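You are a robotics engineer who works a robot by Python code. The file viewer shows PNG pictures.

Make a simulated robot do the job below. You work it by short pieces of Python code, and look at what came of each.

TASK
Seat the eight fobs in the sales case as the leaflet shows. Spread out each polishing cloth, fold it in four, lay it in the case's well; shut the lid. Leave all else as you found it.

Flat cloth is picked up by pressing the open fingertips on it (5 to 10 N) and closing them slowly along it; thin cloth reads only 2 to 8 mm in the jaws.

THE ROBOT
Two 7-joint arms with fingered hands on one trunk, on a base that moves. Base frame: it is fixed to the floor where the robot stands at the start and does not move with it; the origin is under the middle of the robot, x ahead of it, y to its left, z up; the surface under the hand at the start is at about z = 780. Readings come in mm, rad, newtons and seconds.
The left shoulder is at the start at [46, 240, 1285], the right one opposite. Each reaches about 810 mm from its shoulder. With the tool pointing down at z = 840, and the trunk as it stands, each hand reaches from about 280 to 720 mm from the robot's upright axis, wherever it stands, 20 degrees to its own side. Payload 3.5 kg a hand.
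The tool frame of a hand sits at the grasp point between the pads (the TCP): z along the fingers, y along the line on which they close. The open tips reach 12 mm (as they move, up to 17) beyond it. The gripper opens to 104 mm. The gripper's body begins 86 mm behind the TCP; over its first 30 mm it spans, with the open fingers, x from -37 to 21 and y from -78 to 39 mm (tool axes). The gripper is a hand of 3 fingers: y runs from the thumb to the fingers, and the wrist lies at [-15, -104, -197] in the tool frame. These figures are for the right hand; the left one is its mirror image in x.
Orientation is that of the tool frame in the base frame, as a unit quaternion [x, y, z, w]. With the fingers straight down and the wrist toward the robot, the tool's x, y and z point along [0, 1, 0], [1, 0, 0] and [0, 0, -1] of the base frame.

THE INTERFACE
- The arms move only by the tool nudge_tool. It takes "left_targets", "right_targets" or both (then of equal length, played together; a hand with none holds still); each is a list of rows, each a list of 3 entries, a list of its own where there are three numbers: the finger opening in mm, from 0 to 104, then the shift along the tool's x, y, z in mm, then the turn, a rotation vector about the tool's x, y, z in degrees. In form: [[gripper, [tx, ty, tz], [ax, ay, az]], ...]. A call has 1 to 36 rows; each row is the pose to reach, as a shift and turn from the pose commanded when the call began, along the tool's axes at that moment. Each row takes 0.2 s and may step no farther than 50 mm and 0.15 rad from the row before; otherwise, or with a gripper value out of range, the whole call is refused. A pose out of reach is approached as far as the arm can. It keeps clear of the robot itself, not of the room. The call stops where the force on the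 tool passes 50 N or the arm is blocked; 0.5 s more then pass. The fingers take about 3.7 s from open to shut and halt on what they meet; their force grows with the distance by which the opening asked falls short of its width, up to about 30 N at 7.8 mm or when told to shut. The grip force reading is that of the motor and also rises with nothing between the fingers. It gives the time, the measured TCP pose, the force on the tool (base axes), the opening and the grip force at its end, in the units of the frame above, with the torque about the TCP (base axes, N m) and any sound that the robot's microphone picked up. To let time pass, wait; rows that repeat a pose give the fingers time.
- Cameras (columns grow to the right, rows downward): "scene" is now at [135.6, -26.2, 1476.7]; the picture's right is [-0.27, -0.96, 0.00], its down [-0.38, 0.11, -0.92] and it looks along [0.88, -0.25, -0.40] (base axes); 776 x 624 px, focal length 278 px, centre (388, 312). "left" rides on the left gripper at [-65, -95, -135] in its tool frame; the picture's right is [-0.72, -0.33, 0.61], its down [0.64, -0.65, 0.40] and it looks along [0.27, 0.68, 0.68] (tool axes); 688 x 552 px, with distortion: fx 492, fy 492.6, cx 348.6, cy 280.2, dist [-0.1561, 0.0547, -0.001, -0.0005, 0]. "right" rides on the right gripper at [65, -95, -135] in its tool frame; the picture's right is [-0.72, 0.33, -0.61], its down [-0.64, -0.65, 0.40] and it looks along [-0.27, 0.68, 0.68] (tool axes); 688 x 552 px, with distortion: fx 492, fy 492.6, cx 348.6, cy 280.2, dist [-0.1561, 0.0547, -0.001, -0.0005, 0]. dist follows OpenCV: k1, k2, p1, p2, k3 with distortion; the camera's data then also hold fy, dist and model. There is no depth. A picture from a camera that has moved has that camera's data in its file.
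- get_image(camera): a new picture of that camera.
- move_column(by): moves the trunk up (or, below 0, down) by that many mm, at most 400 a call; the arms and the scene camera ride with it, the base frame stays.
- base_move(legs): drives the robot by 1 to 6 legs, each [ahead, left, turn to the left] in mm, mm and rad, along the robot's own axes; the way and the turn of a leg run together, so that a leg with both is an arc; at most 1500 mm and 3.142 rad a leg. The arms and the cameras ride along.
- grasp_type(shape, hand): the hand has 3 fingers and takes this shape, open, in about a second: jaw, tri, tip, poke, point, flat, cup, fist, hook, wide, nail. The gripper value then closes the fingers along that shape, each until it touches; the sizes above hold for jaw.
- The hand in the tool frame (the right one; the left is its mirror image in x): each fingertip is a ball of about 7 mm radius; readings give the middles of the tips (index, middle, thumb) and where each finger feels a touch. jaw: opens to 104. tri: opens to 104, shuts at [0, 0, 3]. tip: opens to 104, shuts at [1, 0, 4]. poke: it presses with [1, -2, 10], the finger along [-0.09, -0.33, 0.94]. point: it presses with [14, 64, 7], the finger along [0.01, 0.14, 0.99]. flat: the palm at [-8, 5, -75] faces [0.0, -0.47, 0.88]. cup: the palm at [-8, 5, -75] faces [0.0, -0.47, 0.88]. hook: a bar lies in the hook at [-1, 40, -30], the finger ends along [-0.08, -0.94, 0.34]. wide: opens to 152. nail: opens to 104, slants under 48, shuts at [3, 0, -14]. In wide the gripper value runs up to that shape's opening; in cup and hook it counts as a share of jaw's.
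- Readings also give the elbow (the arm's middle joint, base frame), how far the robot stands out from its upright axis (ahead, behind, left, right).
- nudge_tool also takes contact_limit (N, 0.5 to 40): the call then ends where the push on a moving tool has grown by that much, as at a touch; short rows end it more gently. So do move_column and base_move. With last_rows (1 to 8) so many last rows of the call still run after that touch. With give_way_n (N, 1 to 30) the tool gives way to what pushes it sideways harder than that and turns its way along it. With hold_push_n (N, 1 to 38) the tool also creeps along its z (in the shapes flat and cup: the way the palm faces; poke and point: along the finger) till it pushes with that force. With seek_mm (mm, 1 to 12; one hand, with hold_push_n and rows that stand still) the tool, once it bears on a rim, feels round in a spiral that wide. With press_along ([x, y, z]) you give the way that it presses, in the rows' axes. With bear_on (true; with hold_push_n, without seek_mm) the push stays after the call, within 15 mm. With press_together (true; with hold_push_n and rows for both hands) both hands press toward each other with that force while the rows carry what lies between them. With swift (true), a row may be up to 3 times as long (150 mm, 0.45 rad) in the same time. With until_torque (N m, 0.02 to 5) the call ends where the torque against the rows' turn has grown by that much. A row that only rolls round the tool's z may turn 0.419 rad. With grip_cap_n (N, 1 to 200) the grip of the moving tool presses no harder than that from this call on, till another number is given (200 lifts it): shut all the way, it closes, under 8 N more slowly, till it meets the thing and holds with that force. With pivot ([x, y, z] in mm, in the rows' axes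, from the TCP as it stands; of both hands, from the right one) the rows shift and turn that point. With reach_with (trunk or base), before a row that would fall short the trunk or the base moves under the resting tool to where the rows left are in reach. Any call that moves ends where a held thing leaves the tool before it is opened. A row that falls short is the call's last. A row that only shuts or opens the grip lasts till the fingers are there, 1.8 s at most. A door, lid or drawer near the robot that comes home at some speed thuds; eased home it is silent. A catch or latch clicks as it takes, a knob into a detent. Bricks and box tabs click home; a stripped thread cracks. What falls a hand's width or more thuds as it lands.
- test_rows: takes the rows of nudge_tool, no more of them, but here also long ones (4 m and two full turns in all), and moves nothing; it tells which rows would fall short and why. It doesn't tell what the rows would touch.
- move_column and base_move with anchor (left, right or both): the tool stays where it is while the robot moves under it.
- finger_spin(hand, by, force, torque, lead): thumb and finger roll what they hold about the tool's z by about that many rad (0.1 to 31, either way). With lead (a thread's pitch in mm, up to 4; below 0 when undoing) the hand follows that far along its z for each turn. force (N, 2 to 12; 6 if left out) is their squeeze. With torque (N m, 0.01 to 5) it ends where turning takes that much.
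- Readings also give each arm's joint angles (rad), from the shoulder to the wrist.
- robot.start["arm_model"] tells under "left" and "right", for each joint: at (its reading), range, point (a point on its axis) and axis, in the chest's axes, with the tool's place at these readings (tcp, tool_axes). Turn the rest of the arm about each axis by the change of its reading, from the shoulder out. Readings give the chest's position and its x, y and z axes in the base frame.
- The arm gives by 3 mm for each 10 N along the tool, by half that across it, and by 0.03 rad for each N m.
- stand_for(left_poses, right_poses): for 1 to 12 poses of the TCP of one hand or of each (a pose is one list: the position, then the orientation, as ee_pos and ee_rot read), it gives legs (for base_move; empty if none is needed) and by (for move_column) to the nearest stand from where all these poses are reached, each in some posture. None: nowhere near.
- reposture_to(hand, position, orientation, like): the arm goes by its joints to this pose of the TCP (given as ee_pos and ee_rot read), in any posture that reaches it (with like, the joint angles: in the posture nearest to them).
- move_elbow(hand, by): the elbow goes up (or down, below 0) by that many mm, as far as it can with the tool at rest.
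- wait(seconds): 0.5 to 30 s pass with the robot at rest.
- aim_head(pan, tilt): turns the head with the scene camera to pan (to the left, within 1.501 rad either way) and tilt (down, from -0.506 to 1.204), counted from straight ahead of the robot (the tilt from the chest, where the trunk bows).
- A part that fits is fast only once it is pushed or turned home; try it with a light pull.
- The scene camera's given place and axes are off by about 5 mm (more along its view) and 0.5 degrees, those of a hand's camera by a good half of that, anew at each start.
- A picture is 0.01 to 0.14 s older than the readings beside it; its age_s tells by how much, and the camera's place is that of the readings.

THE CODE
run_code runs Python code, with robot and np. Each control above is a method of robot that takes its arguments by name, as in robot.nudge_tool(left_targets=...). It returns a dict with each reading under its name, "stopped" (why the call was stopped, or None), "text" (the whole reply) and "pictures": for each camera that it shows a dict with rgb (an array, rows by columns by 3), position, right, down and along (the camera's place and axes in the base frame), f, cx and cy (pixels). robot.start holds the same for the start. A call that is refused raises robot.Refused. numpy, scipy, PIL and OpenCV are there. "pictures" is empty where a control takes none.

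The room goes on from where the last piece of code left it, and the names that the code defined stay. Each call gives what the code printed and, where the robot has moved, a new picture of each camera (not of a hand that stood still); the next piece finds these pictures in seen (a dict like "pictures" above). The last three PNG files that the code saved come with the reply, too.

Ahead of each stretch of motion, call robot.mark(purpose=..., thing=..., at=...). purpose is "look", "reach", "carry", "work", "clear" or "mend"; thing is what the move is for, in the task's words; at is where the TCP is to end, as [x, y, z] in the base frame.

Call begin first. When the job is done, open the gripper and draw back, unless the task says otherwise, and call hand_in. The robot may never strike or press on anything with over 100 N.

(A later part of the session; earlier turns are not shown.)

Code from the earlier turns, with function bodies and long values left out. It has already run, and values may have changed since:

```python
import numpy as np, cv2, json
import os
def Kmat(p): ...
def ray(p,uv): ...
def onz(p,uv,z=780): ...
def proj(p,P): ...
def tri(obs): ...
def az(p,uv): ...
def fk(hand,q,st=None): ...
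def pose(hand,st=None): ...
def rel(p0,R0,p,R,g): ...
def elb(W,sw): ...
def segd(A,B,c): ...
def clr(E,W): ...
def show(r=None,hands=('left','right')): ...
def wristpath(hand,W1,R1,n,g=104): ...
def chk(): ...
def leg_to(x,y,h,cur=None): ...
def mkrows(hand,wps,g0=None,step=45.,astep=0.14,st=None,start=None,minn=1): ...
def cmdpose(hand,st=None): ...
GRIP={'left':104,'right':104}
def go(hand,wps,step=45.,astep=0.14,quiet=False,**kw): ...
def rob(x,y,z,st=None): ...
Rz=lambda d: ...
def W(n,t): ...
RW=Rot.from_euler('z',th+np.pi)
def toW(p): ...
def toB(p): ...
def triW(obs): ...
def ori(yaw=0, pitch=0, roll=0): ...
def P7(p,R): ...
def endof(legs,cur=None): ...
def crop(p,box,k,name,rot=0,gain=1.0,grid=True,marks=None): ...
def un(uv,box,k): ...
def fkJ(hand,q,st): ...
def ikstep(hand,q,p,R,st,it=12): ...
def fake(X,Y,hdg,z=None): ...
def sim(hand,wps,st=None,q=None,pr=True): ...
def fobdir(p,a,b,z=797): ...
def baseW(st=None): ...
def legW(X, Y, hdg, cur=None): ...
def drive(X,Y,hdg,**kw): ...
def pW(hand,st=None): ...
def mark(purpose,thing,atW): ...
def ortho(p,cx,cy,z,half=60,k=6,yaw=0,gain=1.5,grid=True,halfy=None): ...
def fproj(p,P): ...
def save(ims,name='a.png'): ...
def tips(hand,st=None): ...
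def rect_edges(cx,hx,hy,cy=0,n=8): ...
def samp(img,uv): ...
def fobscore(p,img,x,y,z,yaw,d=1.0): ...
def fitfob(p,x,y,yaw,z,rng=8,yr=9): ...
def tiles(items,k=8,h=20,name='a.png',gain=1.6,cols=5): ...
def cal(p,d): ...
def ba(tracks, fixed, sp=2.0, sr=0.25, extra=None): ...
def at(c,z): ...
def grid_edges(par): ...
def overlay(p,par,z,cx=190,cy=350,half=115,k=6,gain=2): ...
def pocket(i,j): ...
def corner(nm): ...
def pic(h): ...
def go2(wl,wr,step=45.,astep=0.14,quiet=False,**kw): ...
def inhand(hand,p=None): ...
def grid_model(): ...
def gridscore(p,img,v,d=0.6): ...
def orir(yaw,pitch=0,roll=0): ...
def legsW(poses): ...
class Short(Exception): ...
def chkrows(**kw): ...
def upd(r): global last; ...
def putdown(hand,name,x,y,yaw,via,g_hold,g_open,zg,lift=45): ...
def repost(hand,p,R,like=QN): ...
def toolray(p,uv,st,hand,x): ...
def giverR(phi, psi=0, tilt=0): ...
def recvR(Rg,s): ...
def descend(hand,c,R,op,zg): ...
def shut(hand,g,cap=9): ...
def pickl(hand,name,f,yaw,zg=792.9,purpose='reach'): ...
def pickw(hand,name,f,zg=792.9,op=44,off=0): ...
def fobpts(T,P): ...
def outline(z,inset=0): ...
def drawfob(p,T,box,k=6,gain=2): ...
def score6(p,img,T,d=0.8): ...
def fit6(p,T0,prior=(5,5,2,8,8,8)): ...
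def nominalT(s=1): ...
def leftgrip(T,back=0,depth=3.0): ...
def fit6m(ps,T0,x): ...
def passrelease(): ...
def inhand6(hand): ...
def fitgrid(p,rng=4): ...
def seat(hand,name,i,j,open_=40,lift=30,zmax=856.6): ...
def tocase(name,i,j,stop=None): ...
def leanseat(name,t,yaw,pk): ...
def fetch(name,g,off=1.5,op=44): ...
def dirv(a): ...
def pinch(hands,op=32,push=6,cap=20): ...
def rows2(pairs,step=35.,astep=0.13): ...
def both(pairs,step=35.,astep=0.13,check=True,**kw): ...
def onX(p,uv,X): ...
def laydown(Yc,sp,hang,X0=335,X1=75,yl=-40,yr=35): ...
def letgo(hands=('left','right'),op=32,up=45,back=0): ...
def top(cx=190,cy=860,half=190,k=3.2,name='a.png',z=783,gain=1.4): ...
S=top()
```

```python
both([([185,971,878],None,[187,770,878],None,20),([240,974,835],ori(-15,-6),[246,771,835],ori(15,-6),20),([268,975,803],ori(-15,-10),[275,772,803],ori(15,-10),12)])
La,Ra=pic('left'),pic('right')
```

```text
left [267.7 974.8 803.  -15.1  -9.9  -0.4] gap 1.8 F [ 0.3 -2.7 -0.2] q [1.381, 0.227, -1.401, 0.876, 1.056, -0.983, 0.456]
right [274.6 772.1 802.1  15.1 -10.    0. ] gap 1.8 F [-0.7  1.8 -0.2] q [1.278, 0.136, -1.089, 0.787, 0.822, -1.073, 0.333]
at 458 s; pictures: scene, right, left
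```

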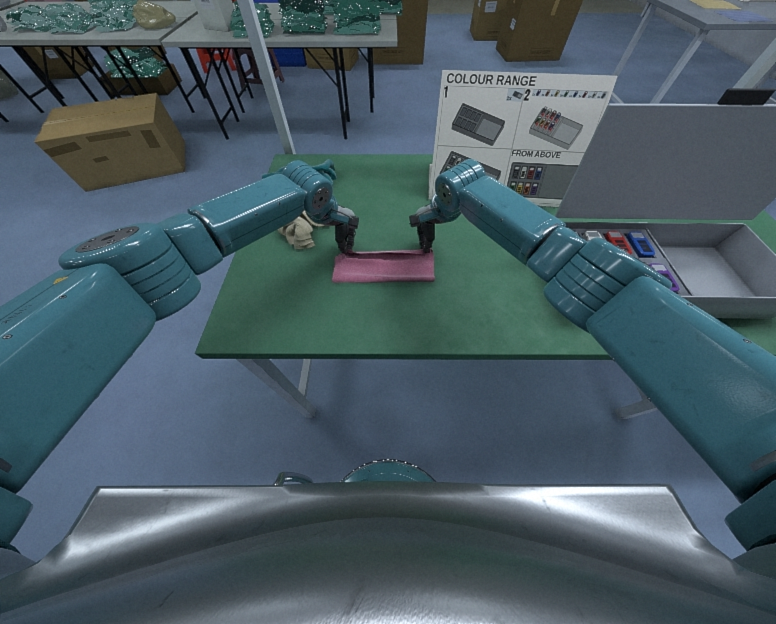

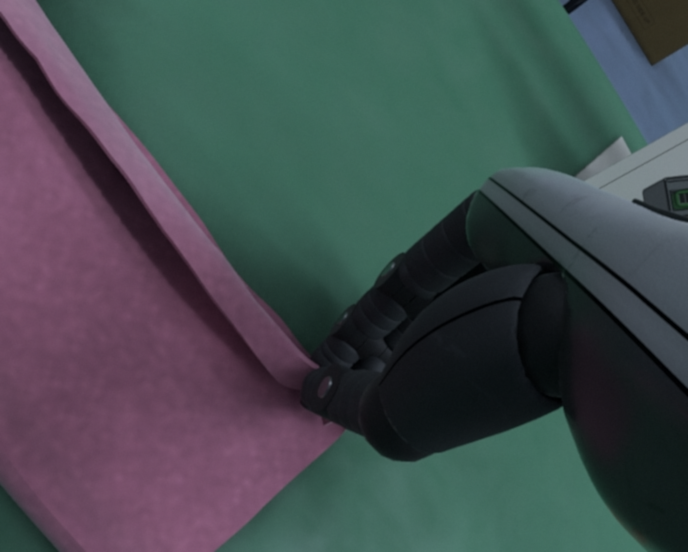

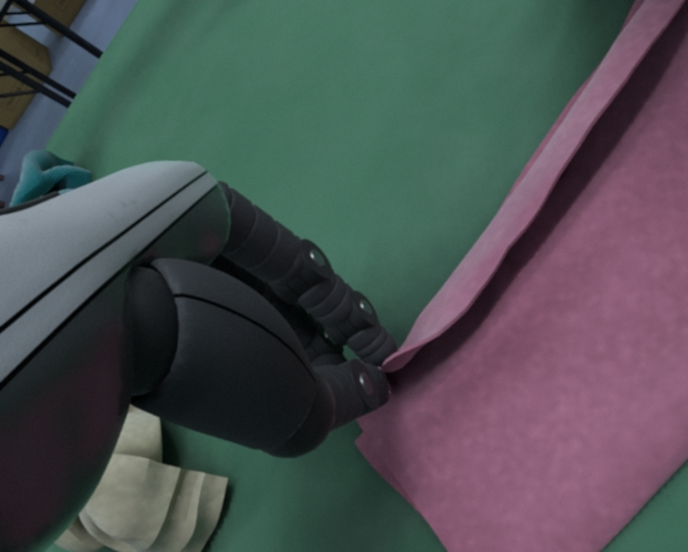

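```python
mark('clear','pink polishing cloth',[300,870,850])
both([([268,975,803],None,[275,772,803],None,None,18),([268,975,803],None,[275,772,803],None,None,18),([297,972,804],ori(-15,-3),[304,775,804],ori(15,-3),8,18),([303,972,825],ori(-15,3),[308,775,825],ori(15,3),12,26),([270,1020,880],ori(-45,0),[270,720,880],ori(45,0),30,32)])
S=top(230,870,150,4)
```

```text
left [ 270.6 1020.1  880.3  -44.8   -0.1    0.2] gap 29.7 F [-0.3 -1.5 -1.6] q [1.436, 0.487, -1.307, 1.075, 1.45, -0.925, -0.284]
right [270.7 719.5 880.3  44.9  -0.3   0.1] gap 31.8 F [-0.1  0.5 -0.1] q [1.306, 0.435, -1.018, 1.068, 1.253, -1.068, -0.326]
at 461 s; pictures: scene, right, left, a.png
```

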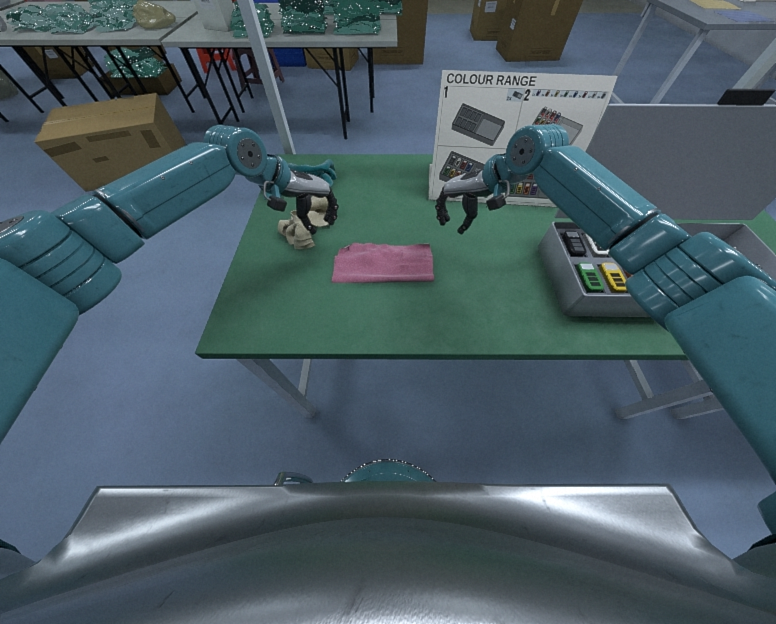

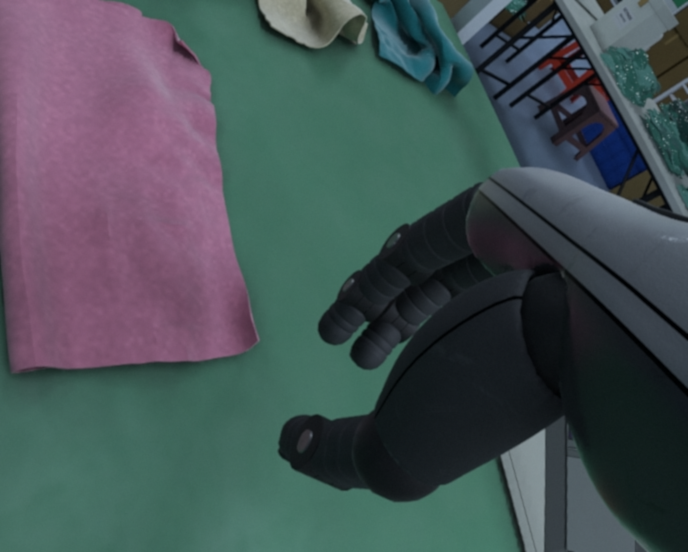

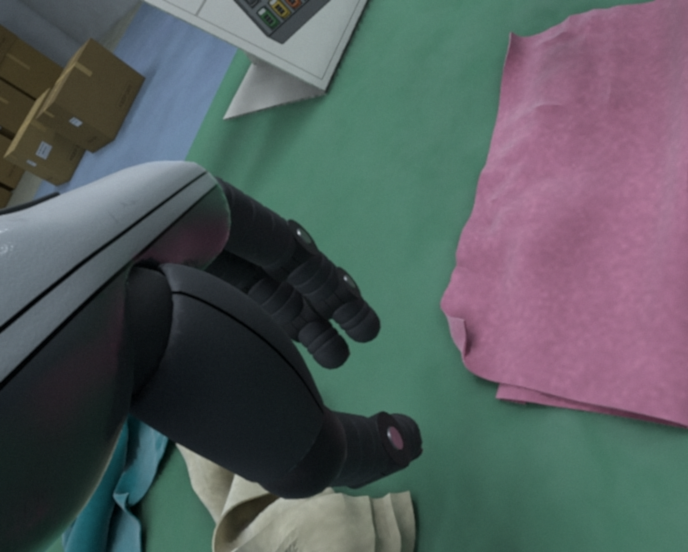

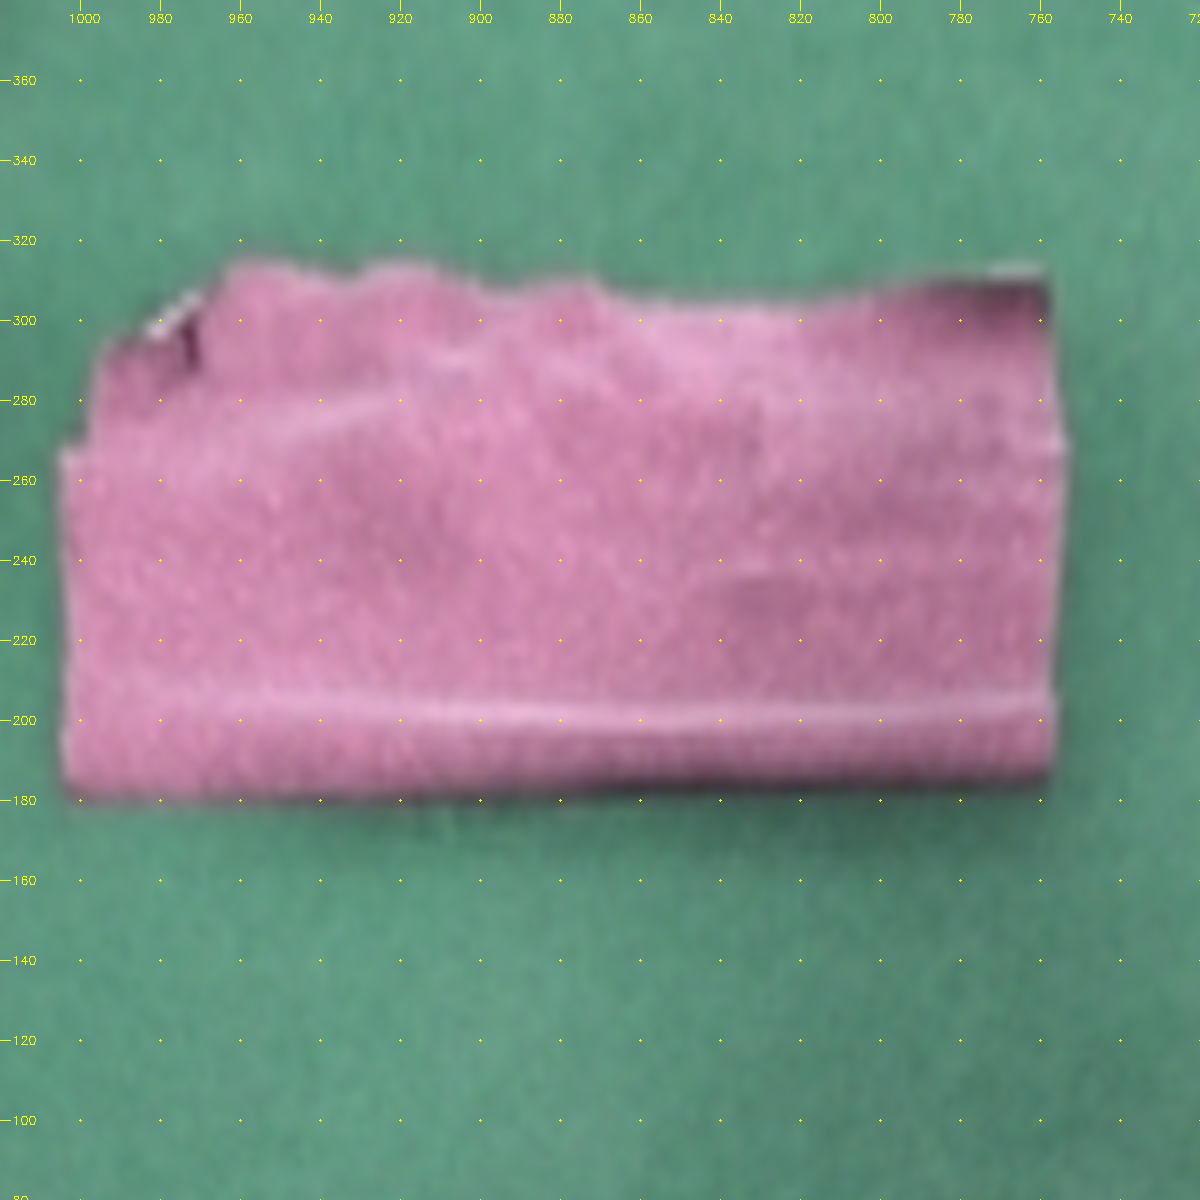

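```python
Lc,Rc=pic('left'),pic('right')
crop(Lc,(420,270,688,450),5,'a.png',gain=1.7)
fs=sorted(os.listdir('pics'));print(fs[-24:])
save([ortho(Lc,250,950,785,75,4.5),ortho(Rc,250,790,785,75,4.5)],'b.png')
crop(La,(320,370,460,480),7,'c.png',gain=2)
```

```text
['322_scene.json', '322_scene.png', '325_left.json', '325_left.png', '326_right.json', '326_right.png', '327_left.json', '327_left.png', '327_right.json', '327_right.png', '327_scene.json', '327_scene.png', '330_scene.json', '330_scene.png', '331_left.json', '331_left.png', '331_right.json', '331_right.png', '331_scene.json', '331_scene.png', '332_left.json', '332_left.png', '333_right.json', '333_right.png']
at 461 s; pictures: a.png, b.png, c.png
```

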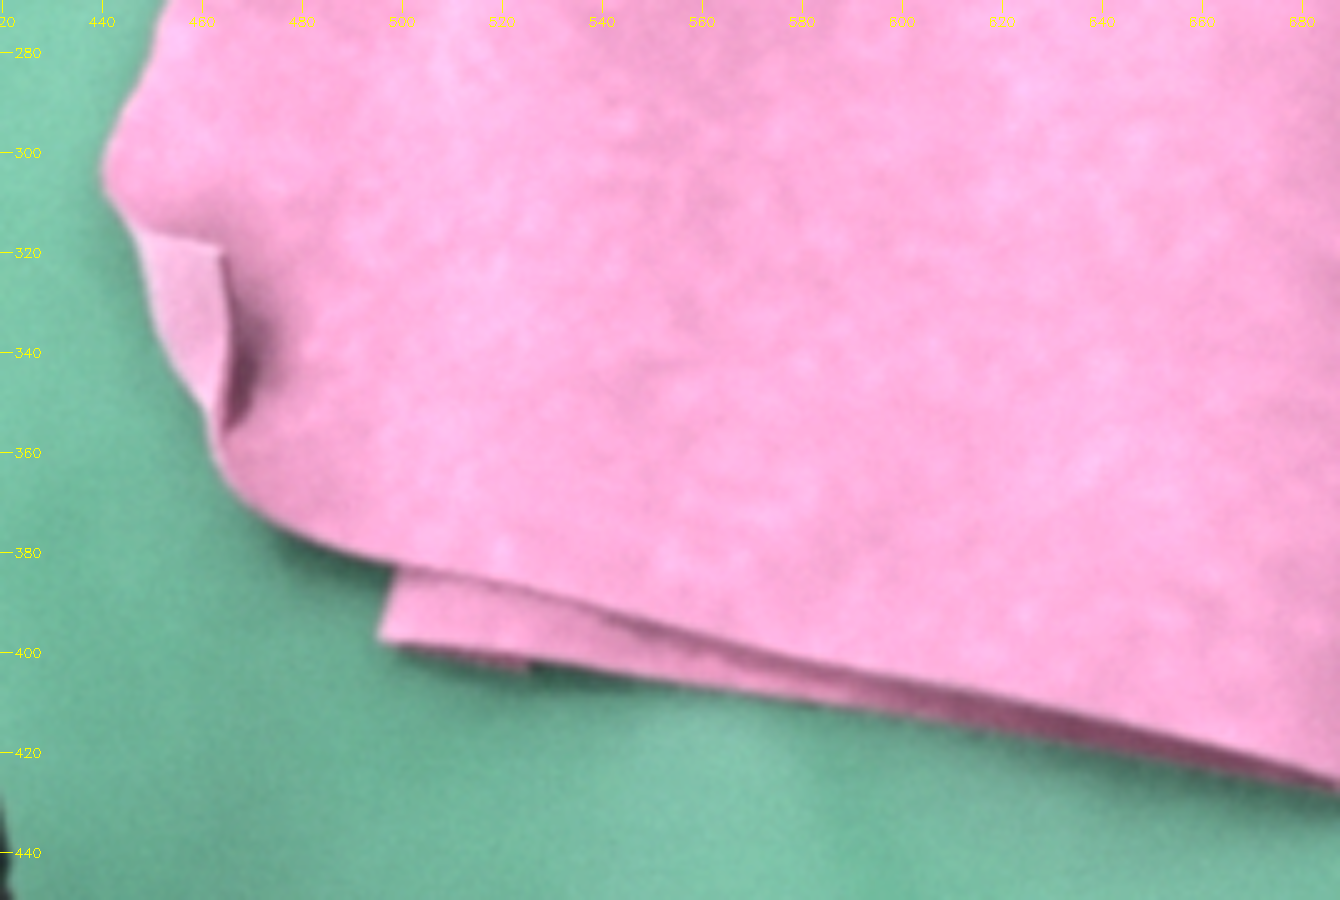

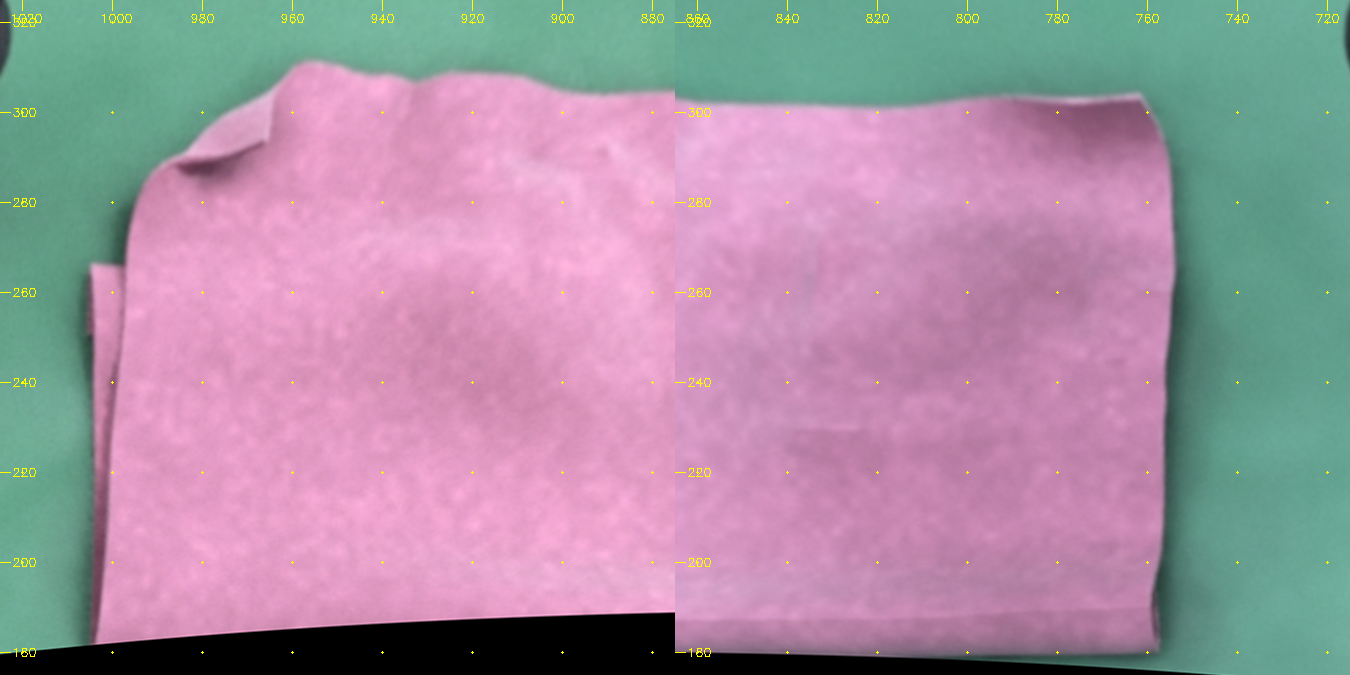

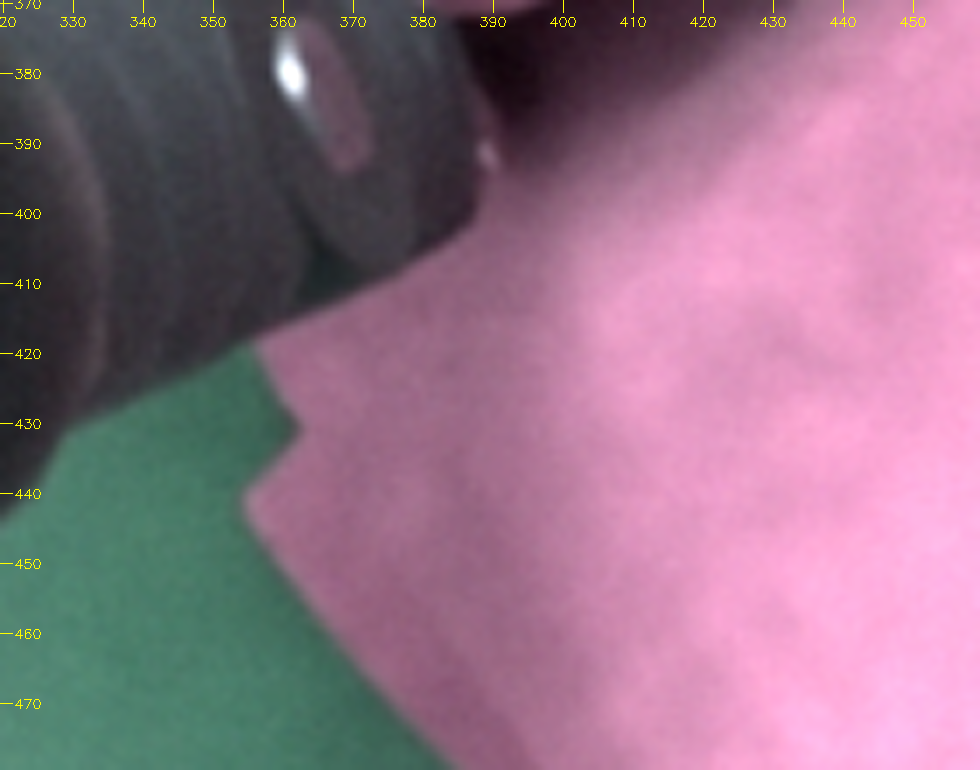

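```python
mark('mend','pink polishing cloth',[303,865,795])
both([([300,968,825],ori(-10),[303,774,825],ori(10),30,22),([300,968,797],None,[303,774,797],None,12,22)])
pinch(['left','right'],op=22,push=4)
both([([298,968,815],None,[301,774,815],None,10),([270,968,850],ori(-12,8),[272,774,850],ori(12,8),20)])
```

```text
left [299.3 967.9 797.3 -10.1  -0.1   0.2] gap 21.0 F [-0.3 -0.9 -0.9] q [1.368, 0.208, -1.464, 0.859, 0.885, -0.815, 0.675]
right [302.6 774.  797.   10.4   0.1   0.1] gap 21.3 F [-0.1  0.   0.3] q [1.237, 0.157, -1.115, 0.829, 0.668, -0.904, 0.52]
left [299.9 968.  791.3 -10.1   0.1   0.1] gap 4.9 gf 19.9 F [-0.1, -0.1, 5.2] [[-9.0, 7.9, 10.8], None, None]
right [302.4 774.1 792.   10.4   0.4   0.1] gap 4.2 gf 20.3 F [-0.4, 1.0, 4.5] [[4.4, 7.6, 10.8], None, None]
[]
left [269.8 968.2 847.1 -11.9   7.7  -0.2] gap 4.2 F [ 0.2 -1.3 -0.6] q [1.365, 0.433, -1.442, 1.347, 0.648, -0.915, 0.941]
right [272.  774.4 847.9  11.6   7.7  -0.2] gap 2.1 F [-0.6  0.2  0.4] q [1.164, 0.361, -1.098, 1.333, 0.506, -1.042, 0.731]
at 469 s; pictures: scene, right, left
```

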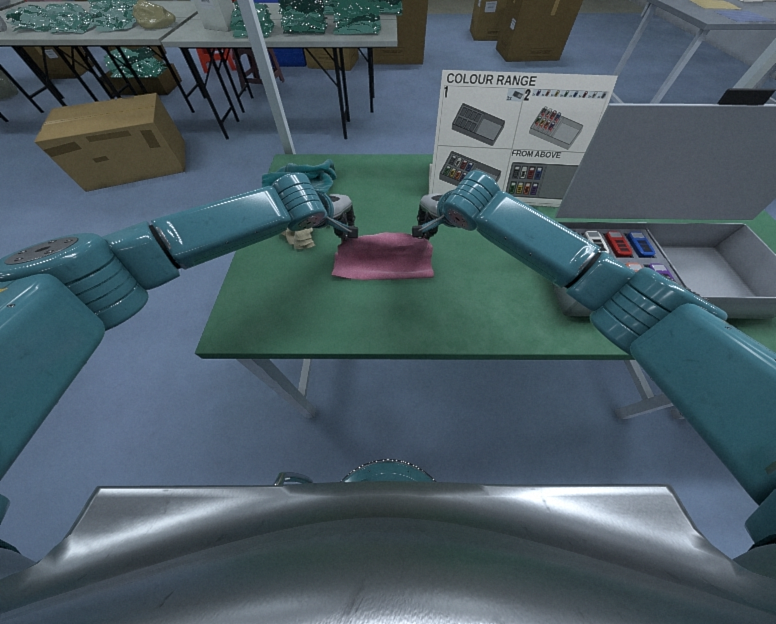

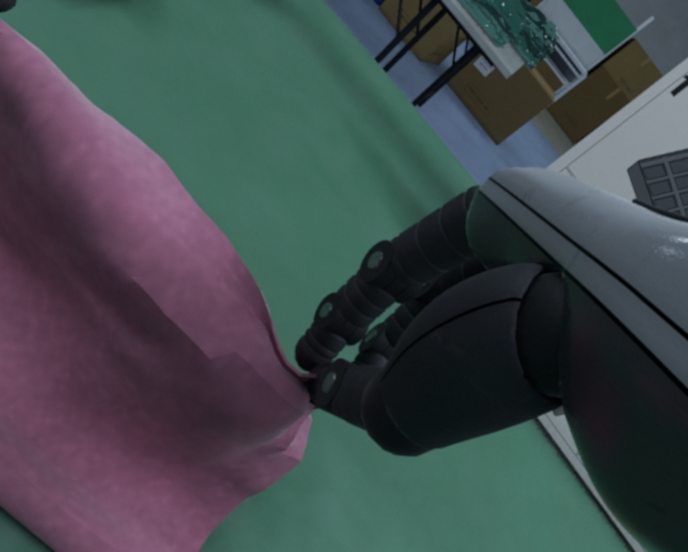

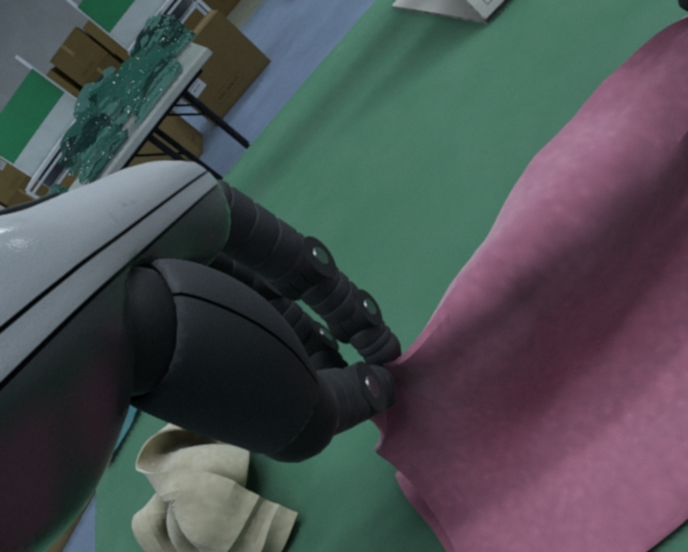

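```python
both([([230,966,930],ori(-18,15),[230,770,930],ori(18,15),30),([300,963,1060],ori(-25,25),[300,767,1060],ori(25,25),30)])
S=pic('scene');crop(S,(300,110,480,280),6,'a.png',gain=1.8)
```

```text
left [ 299.2  962.5 1060.7  -24.9   25.1   -0.1] gap 4.2 F [ 0.1 -3.9 -1.2] q [1.646, 0.578, -1.342, 1.508, 0.888, -0.808, 0.681]
right [ 300.4  767.8 1060.9   25.1   24.8    0.1] gap 1.8 F [-0.6  1.8 -0.5] q [1.414, 0.508, -0.965, 1.504, 0.808, -0.981, 0.449]
at 472 s; pictures: scene, right, left, a.png
```

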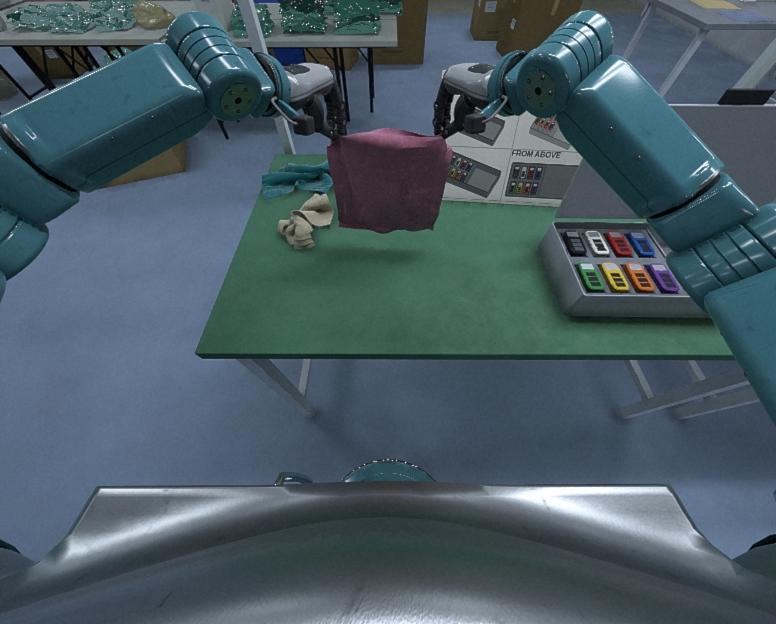

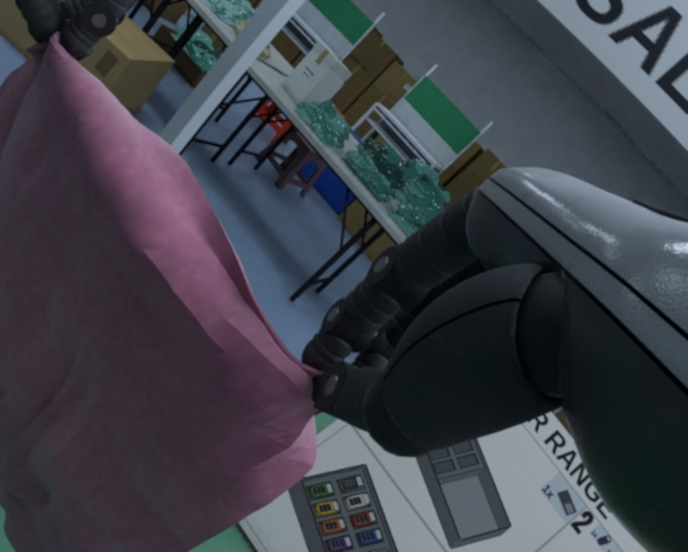

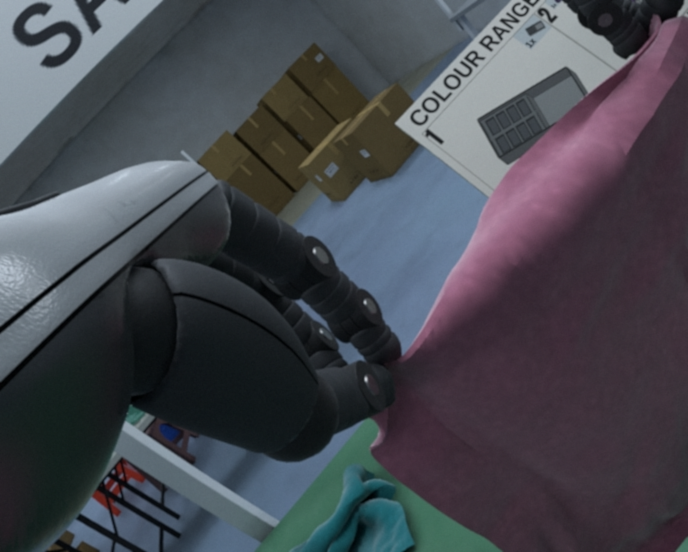

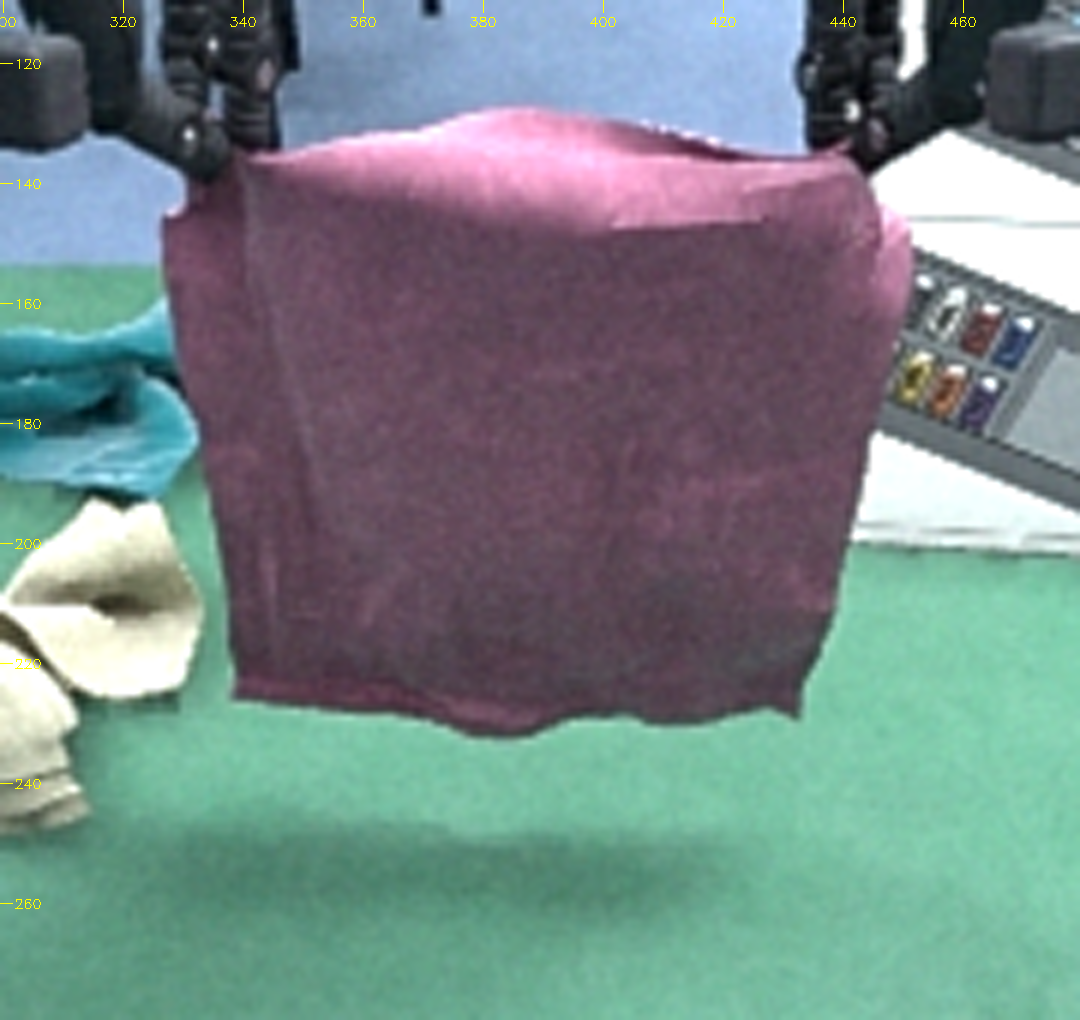

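```python
print(pW('left'),pW('right'),baseW())
ps=pic('scene'); pl=pic('left'); pr=pic('right')
from PIL import Image
Image.fromarray(ps['rgb']).resize((1552,1248),Image.LANCZOS).save('a.png')
Image.fromarray(np.hstack([pl['rgb'],pr['rgb']])).save('b.png')
```

```text
[ 299.2  962.5 1060.7  -24.9   25.1   -0.1] [ 300.4  767.8 1060.9   25.1   24.8    0.1] [-393.7  867.3    0.1]
at 475 s; pictures: a.png, b.png
```

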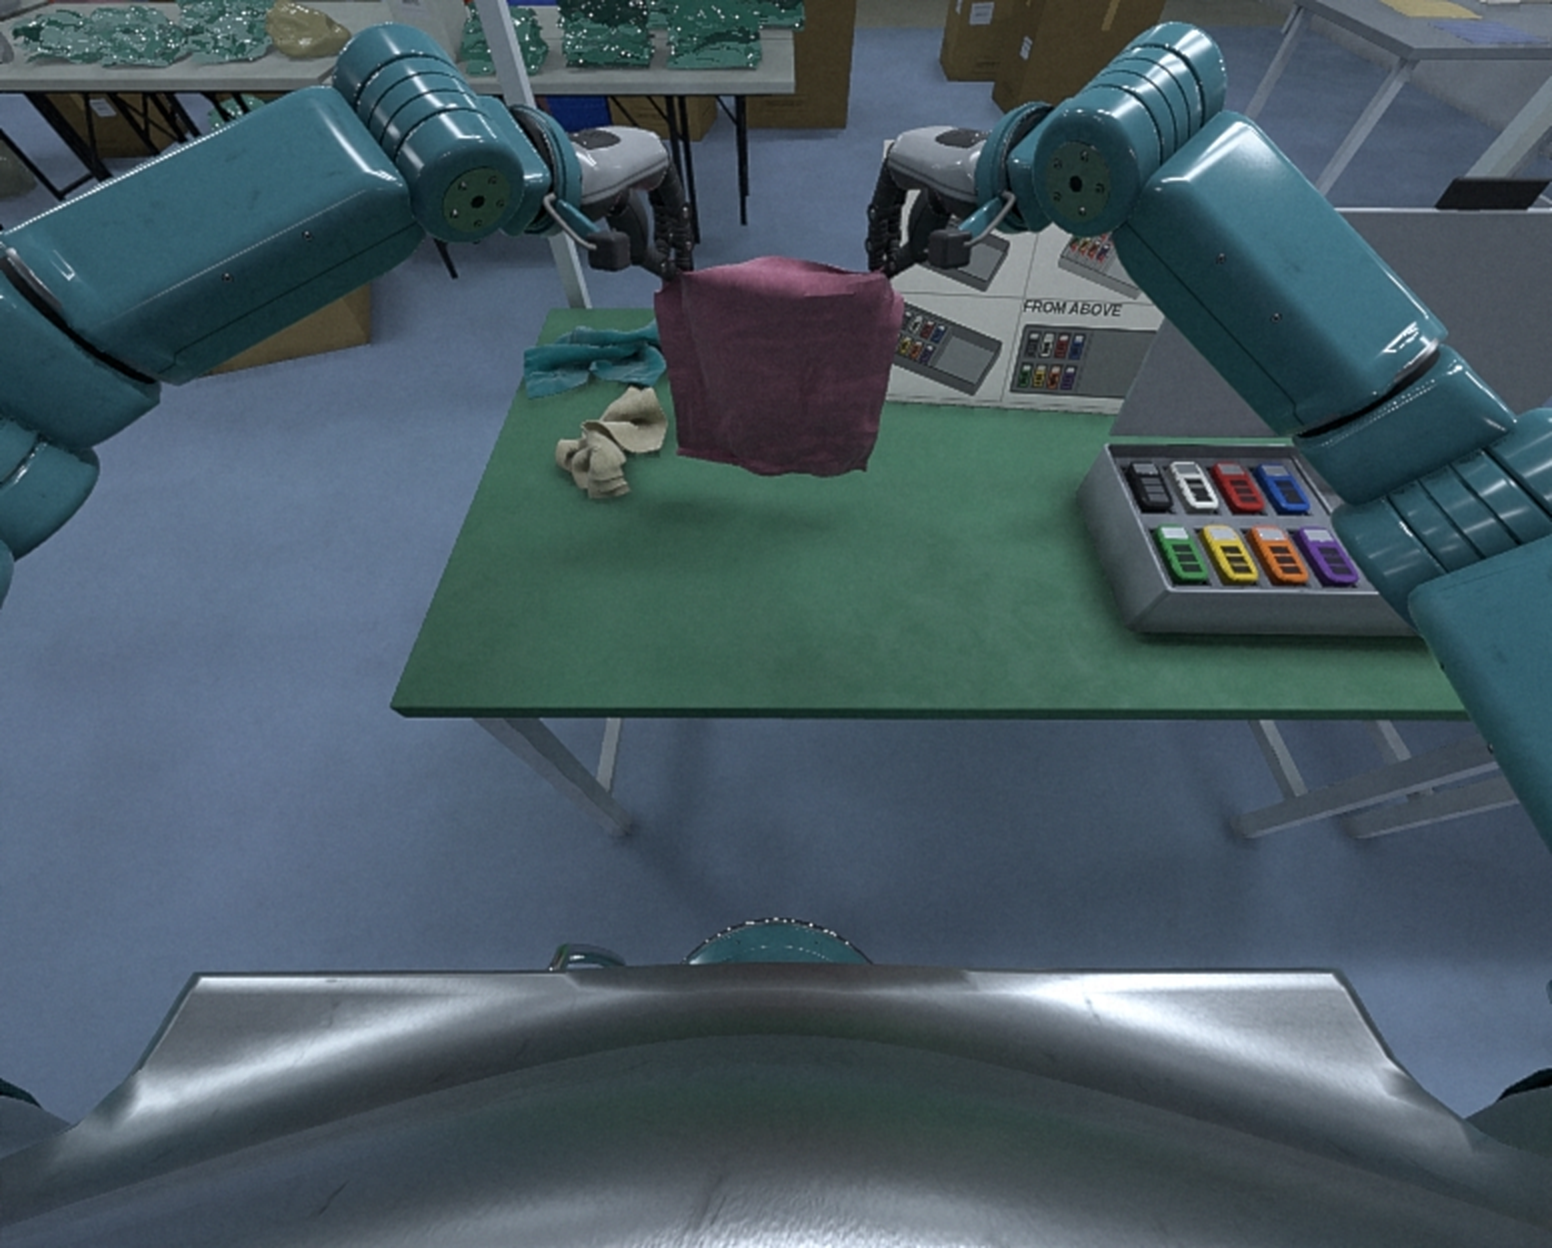

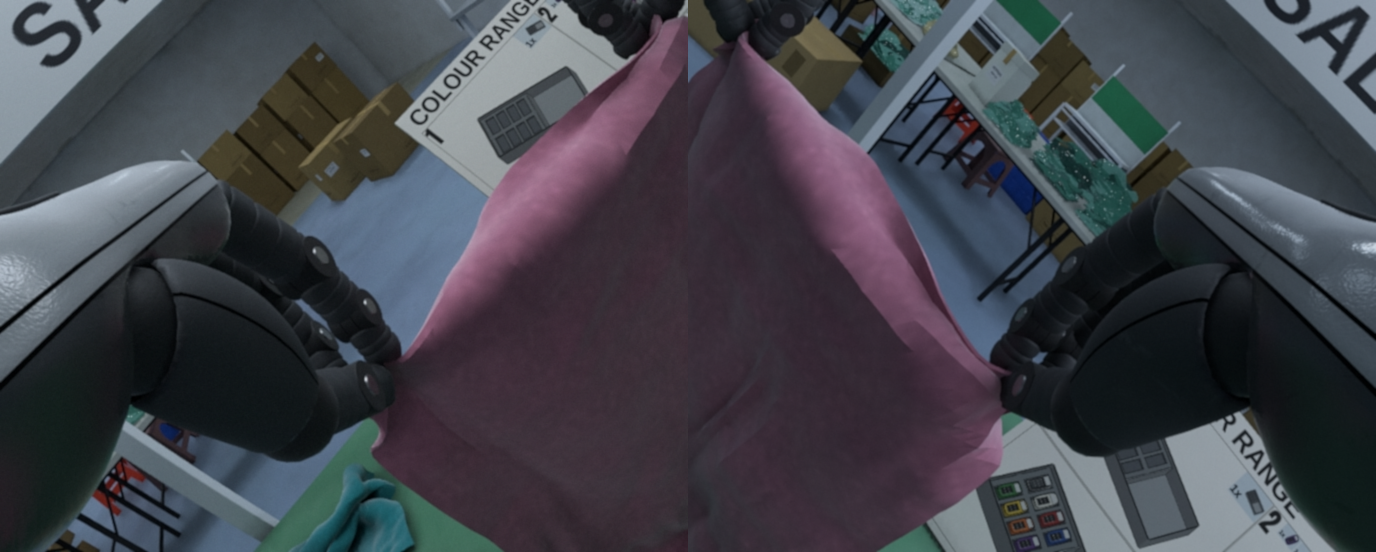

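```python
Yc=865;h=97.5
def pr_(X,z,pit,step=35,yl=-25,yr=25,Yc=865,h=97.5): return ([X,Yc+h,z],ori(yl,pit),[X,Yc-h,z],ori(yr,pit),step)
path=[pr_(70,1040,12,45),pr_(70,1022,12,15),pr_(100,1006,12,15),pr_(150,990,14,18),pr_(320,825,22,22),pr_(350,802,22,15)]
r=rows2(path,35.,0.13);print(len(r['left']),chkrows(left_targets=r['left'],right_targets=r['right']))
crop(ps,(300,110,480,260),7,'a.png',gain=1.5)
```

```text
28 ['every row is in reach']
at 475 s; pictures: scene, a.png
```

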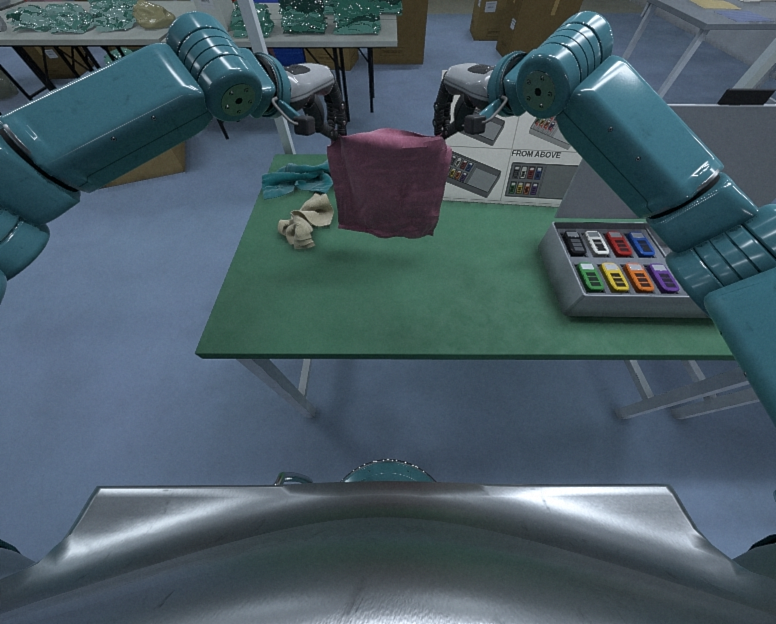

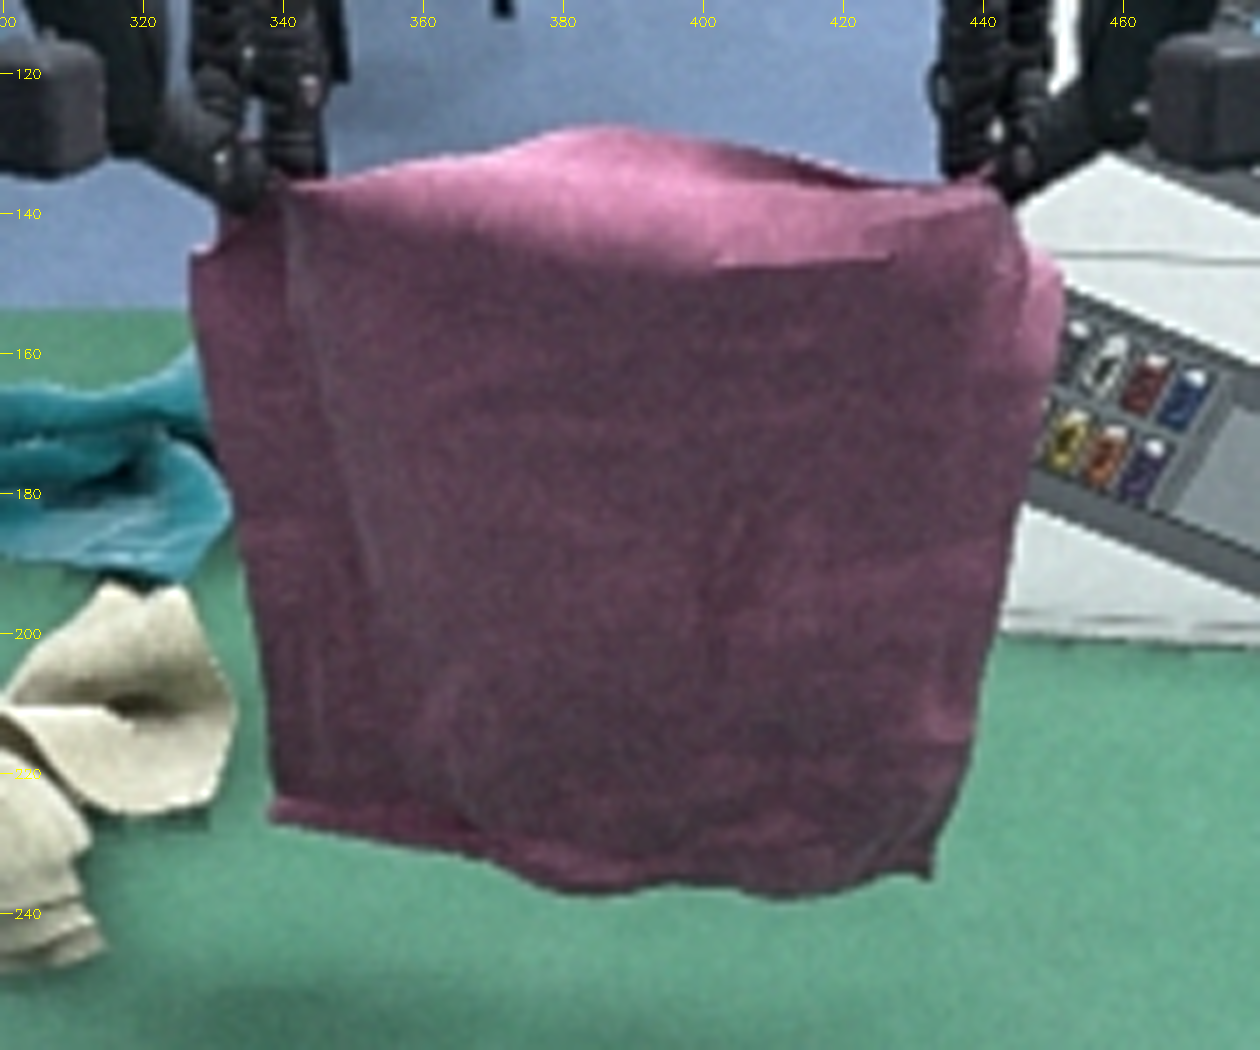

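```python
mark('work','pink polishing cloth',[350,865,802])
both(path)
S=top(230,865,190,3.0)
```

```text
left [350.4 963.1 802.1 -24.9  22.1   0. ] gap 3.8 F [ 0.4 -3.3 -1.1] q [1.4, 0.225, -1.782, 0.716, 0.967, -0.136, 0.641]
right [351.1 768.  801.7  25.   22.1   0. ] gap 0.7 F [-0.4  1.8  1.1] q [1.236, 0.241, -1.297, 0.723, 1.026, -0.276, 0.129]
at 482 s; pictures: scene, right, left, a.png
```

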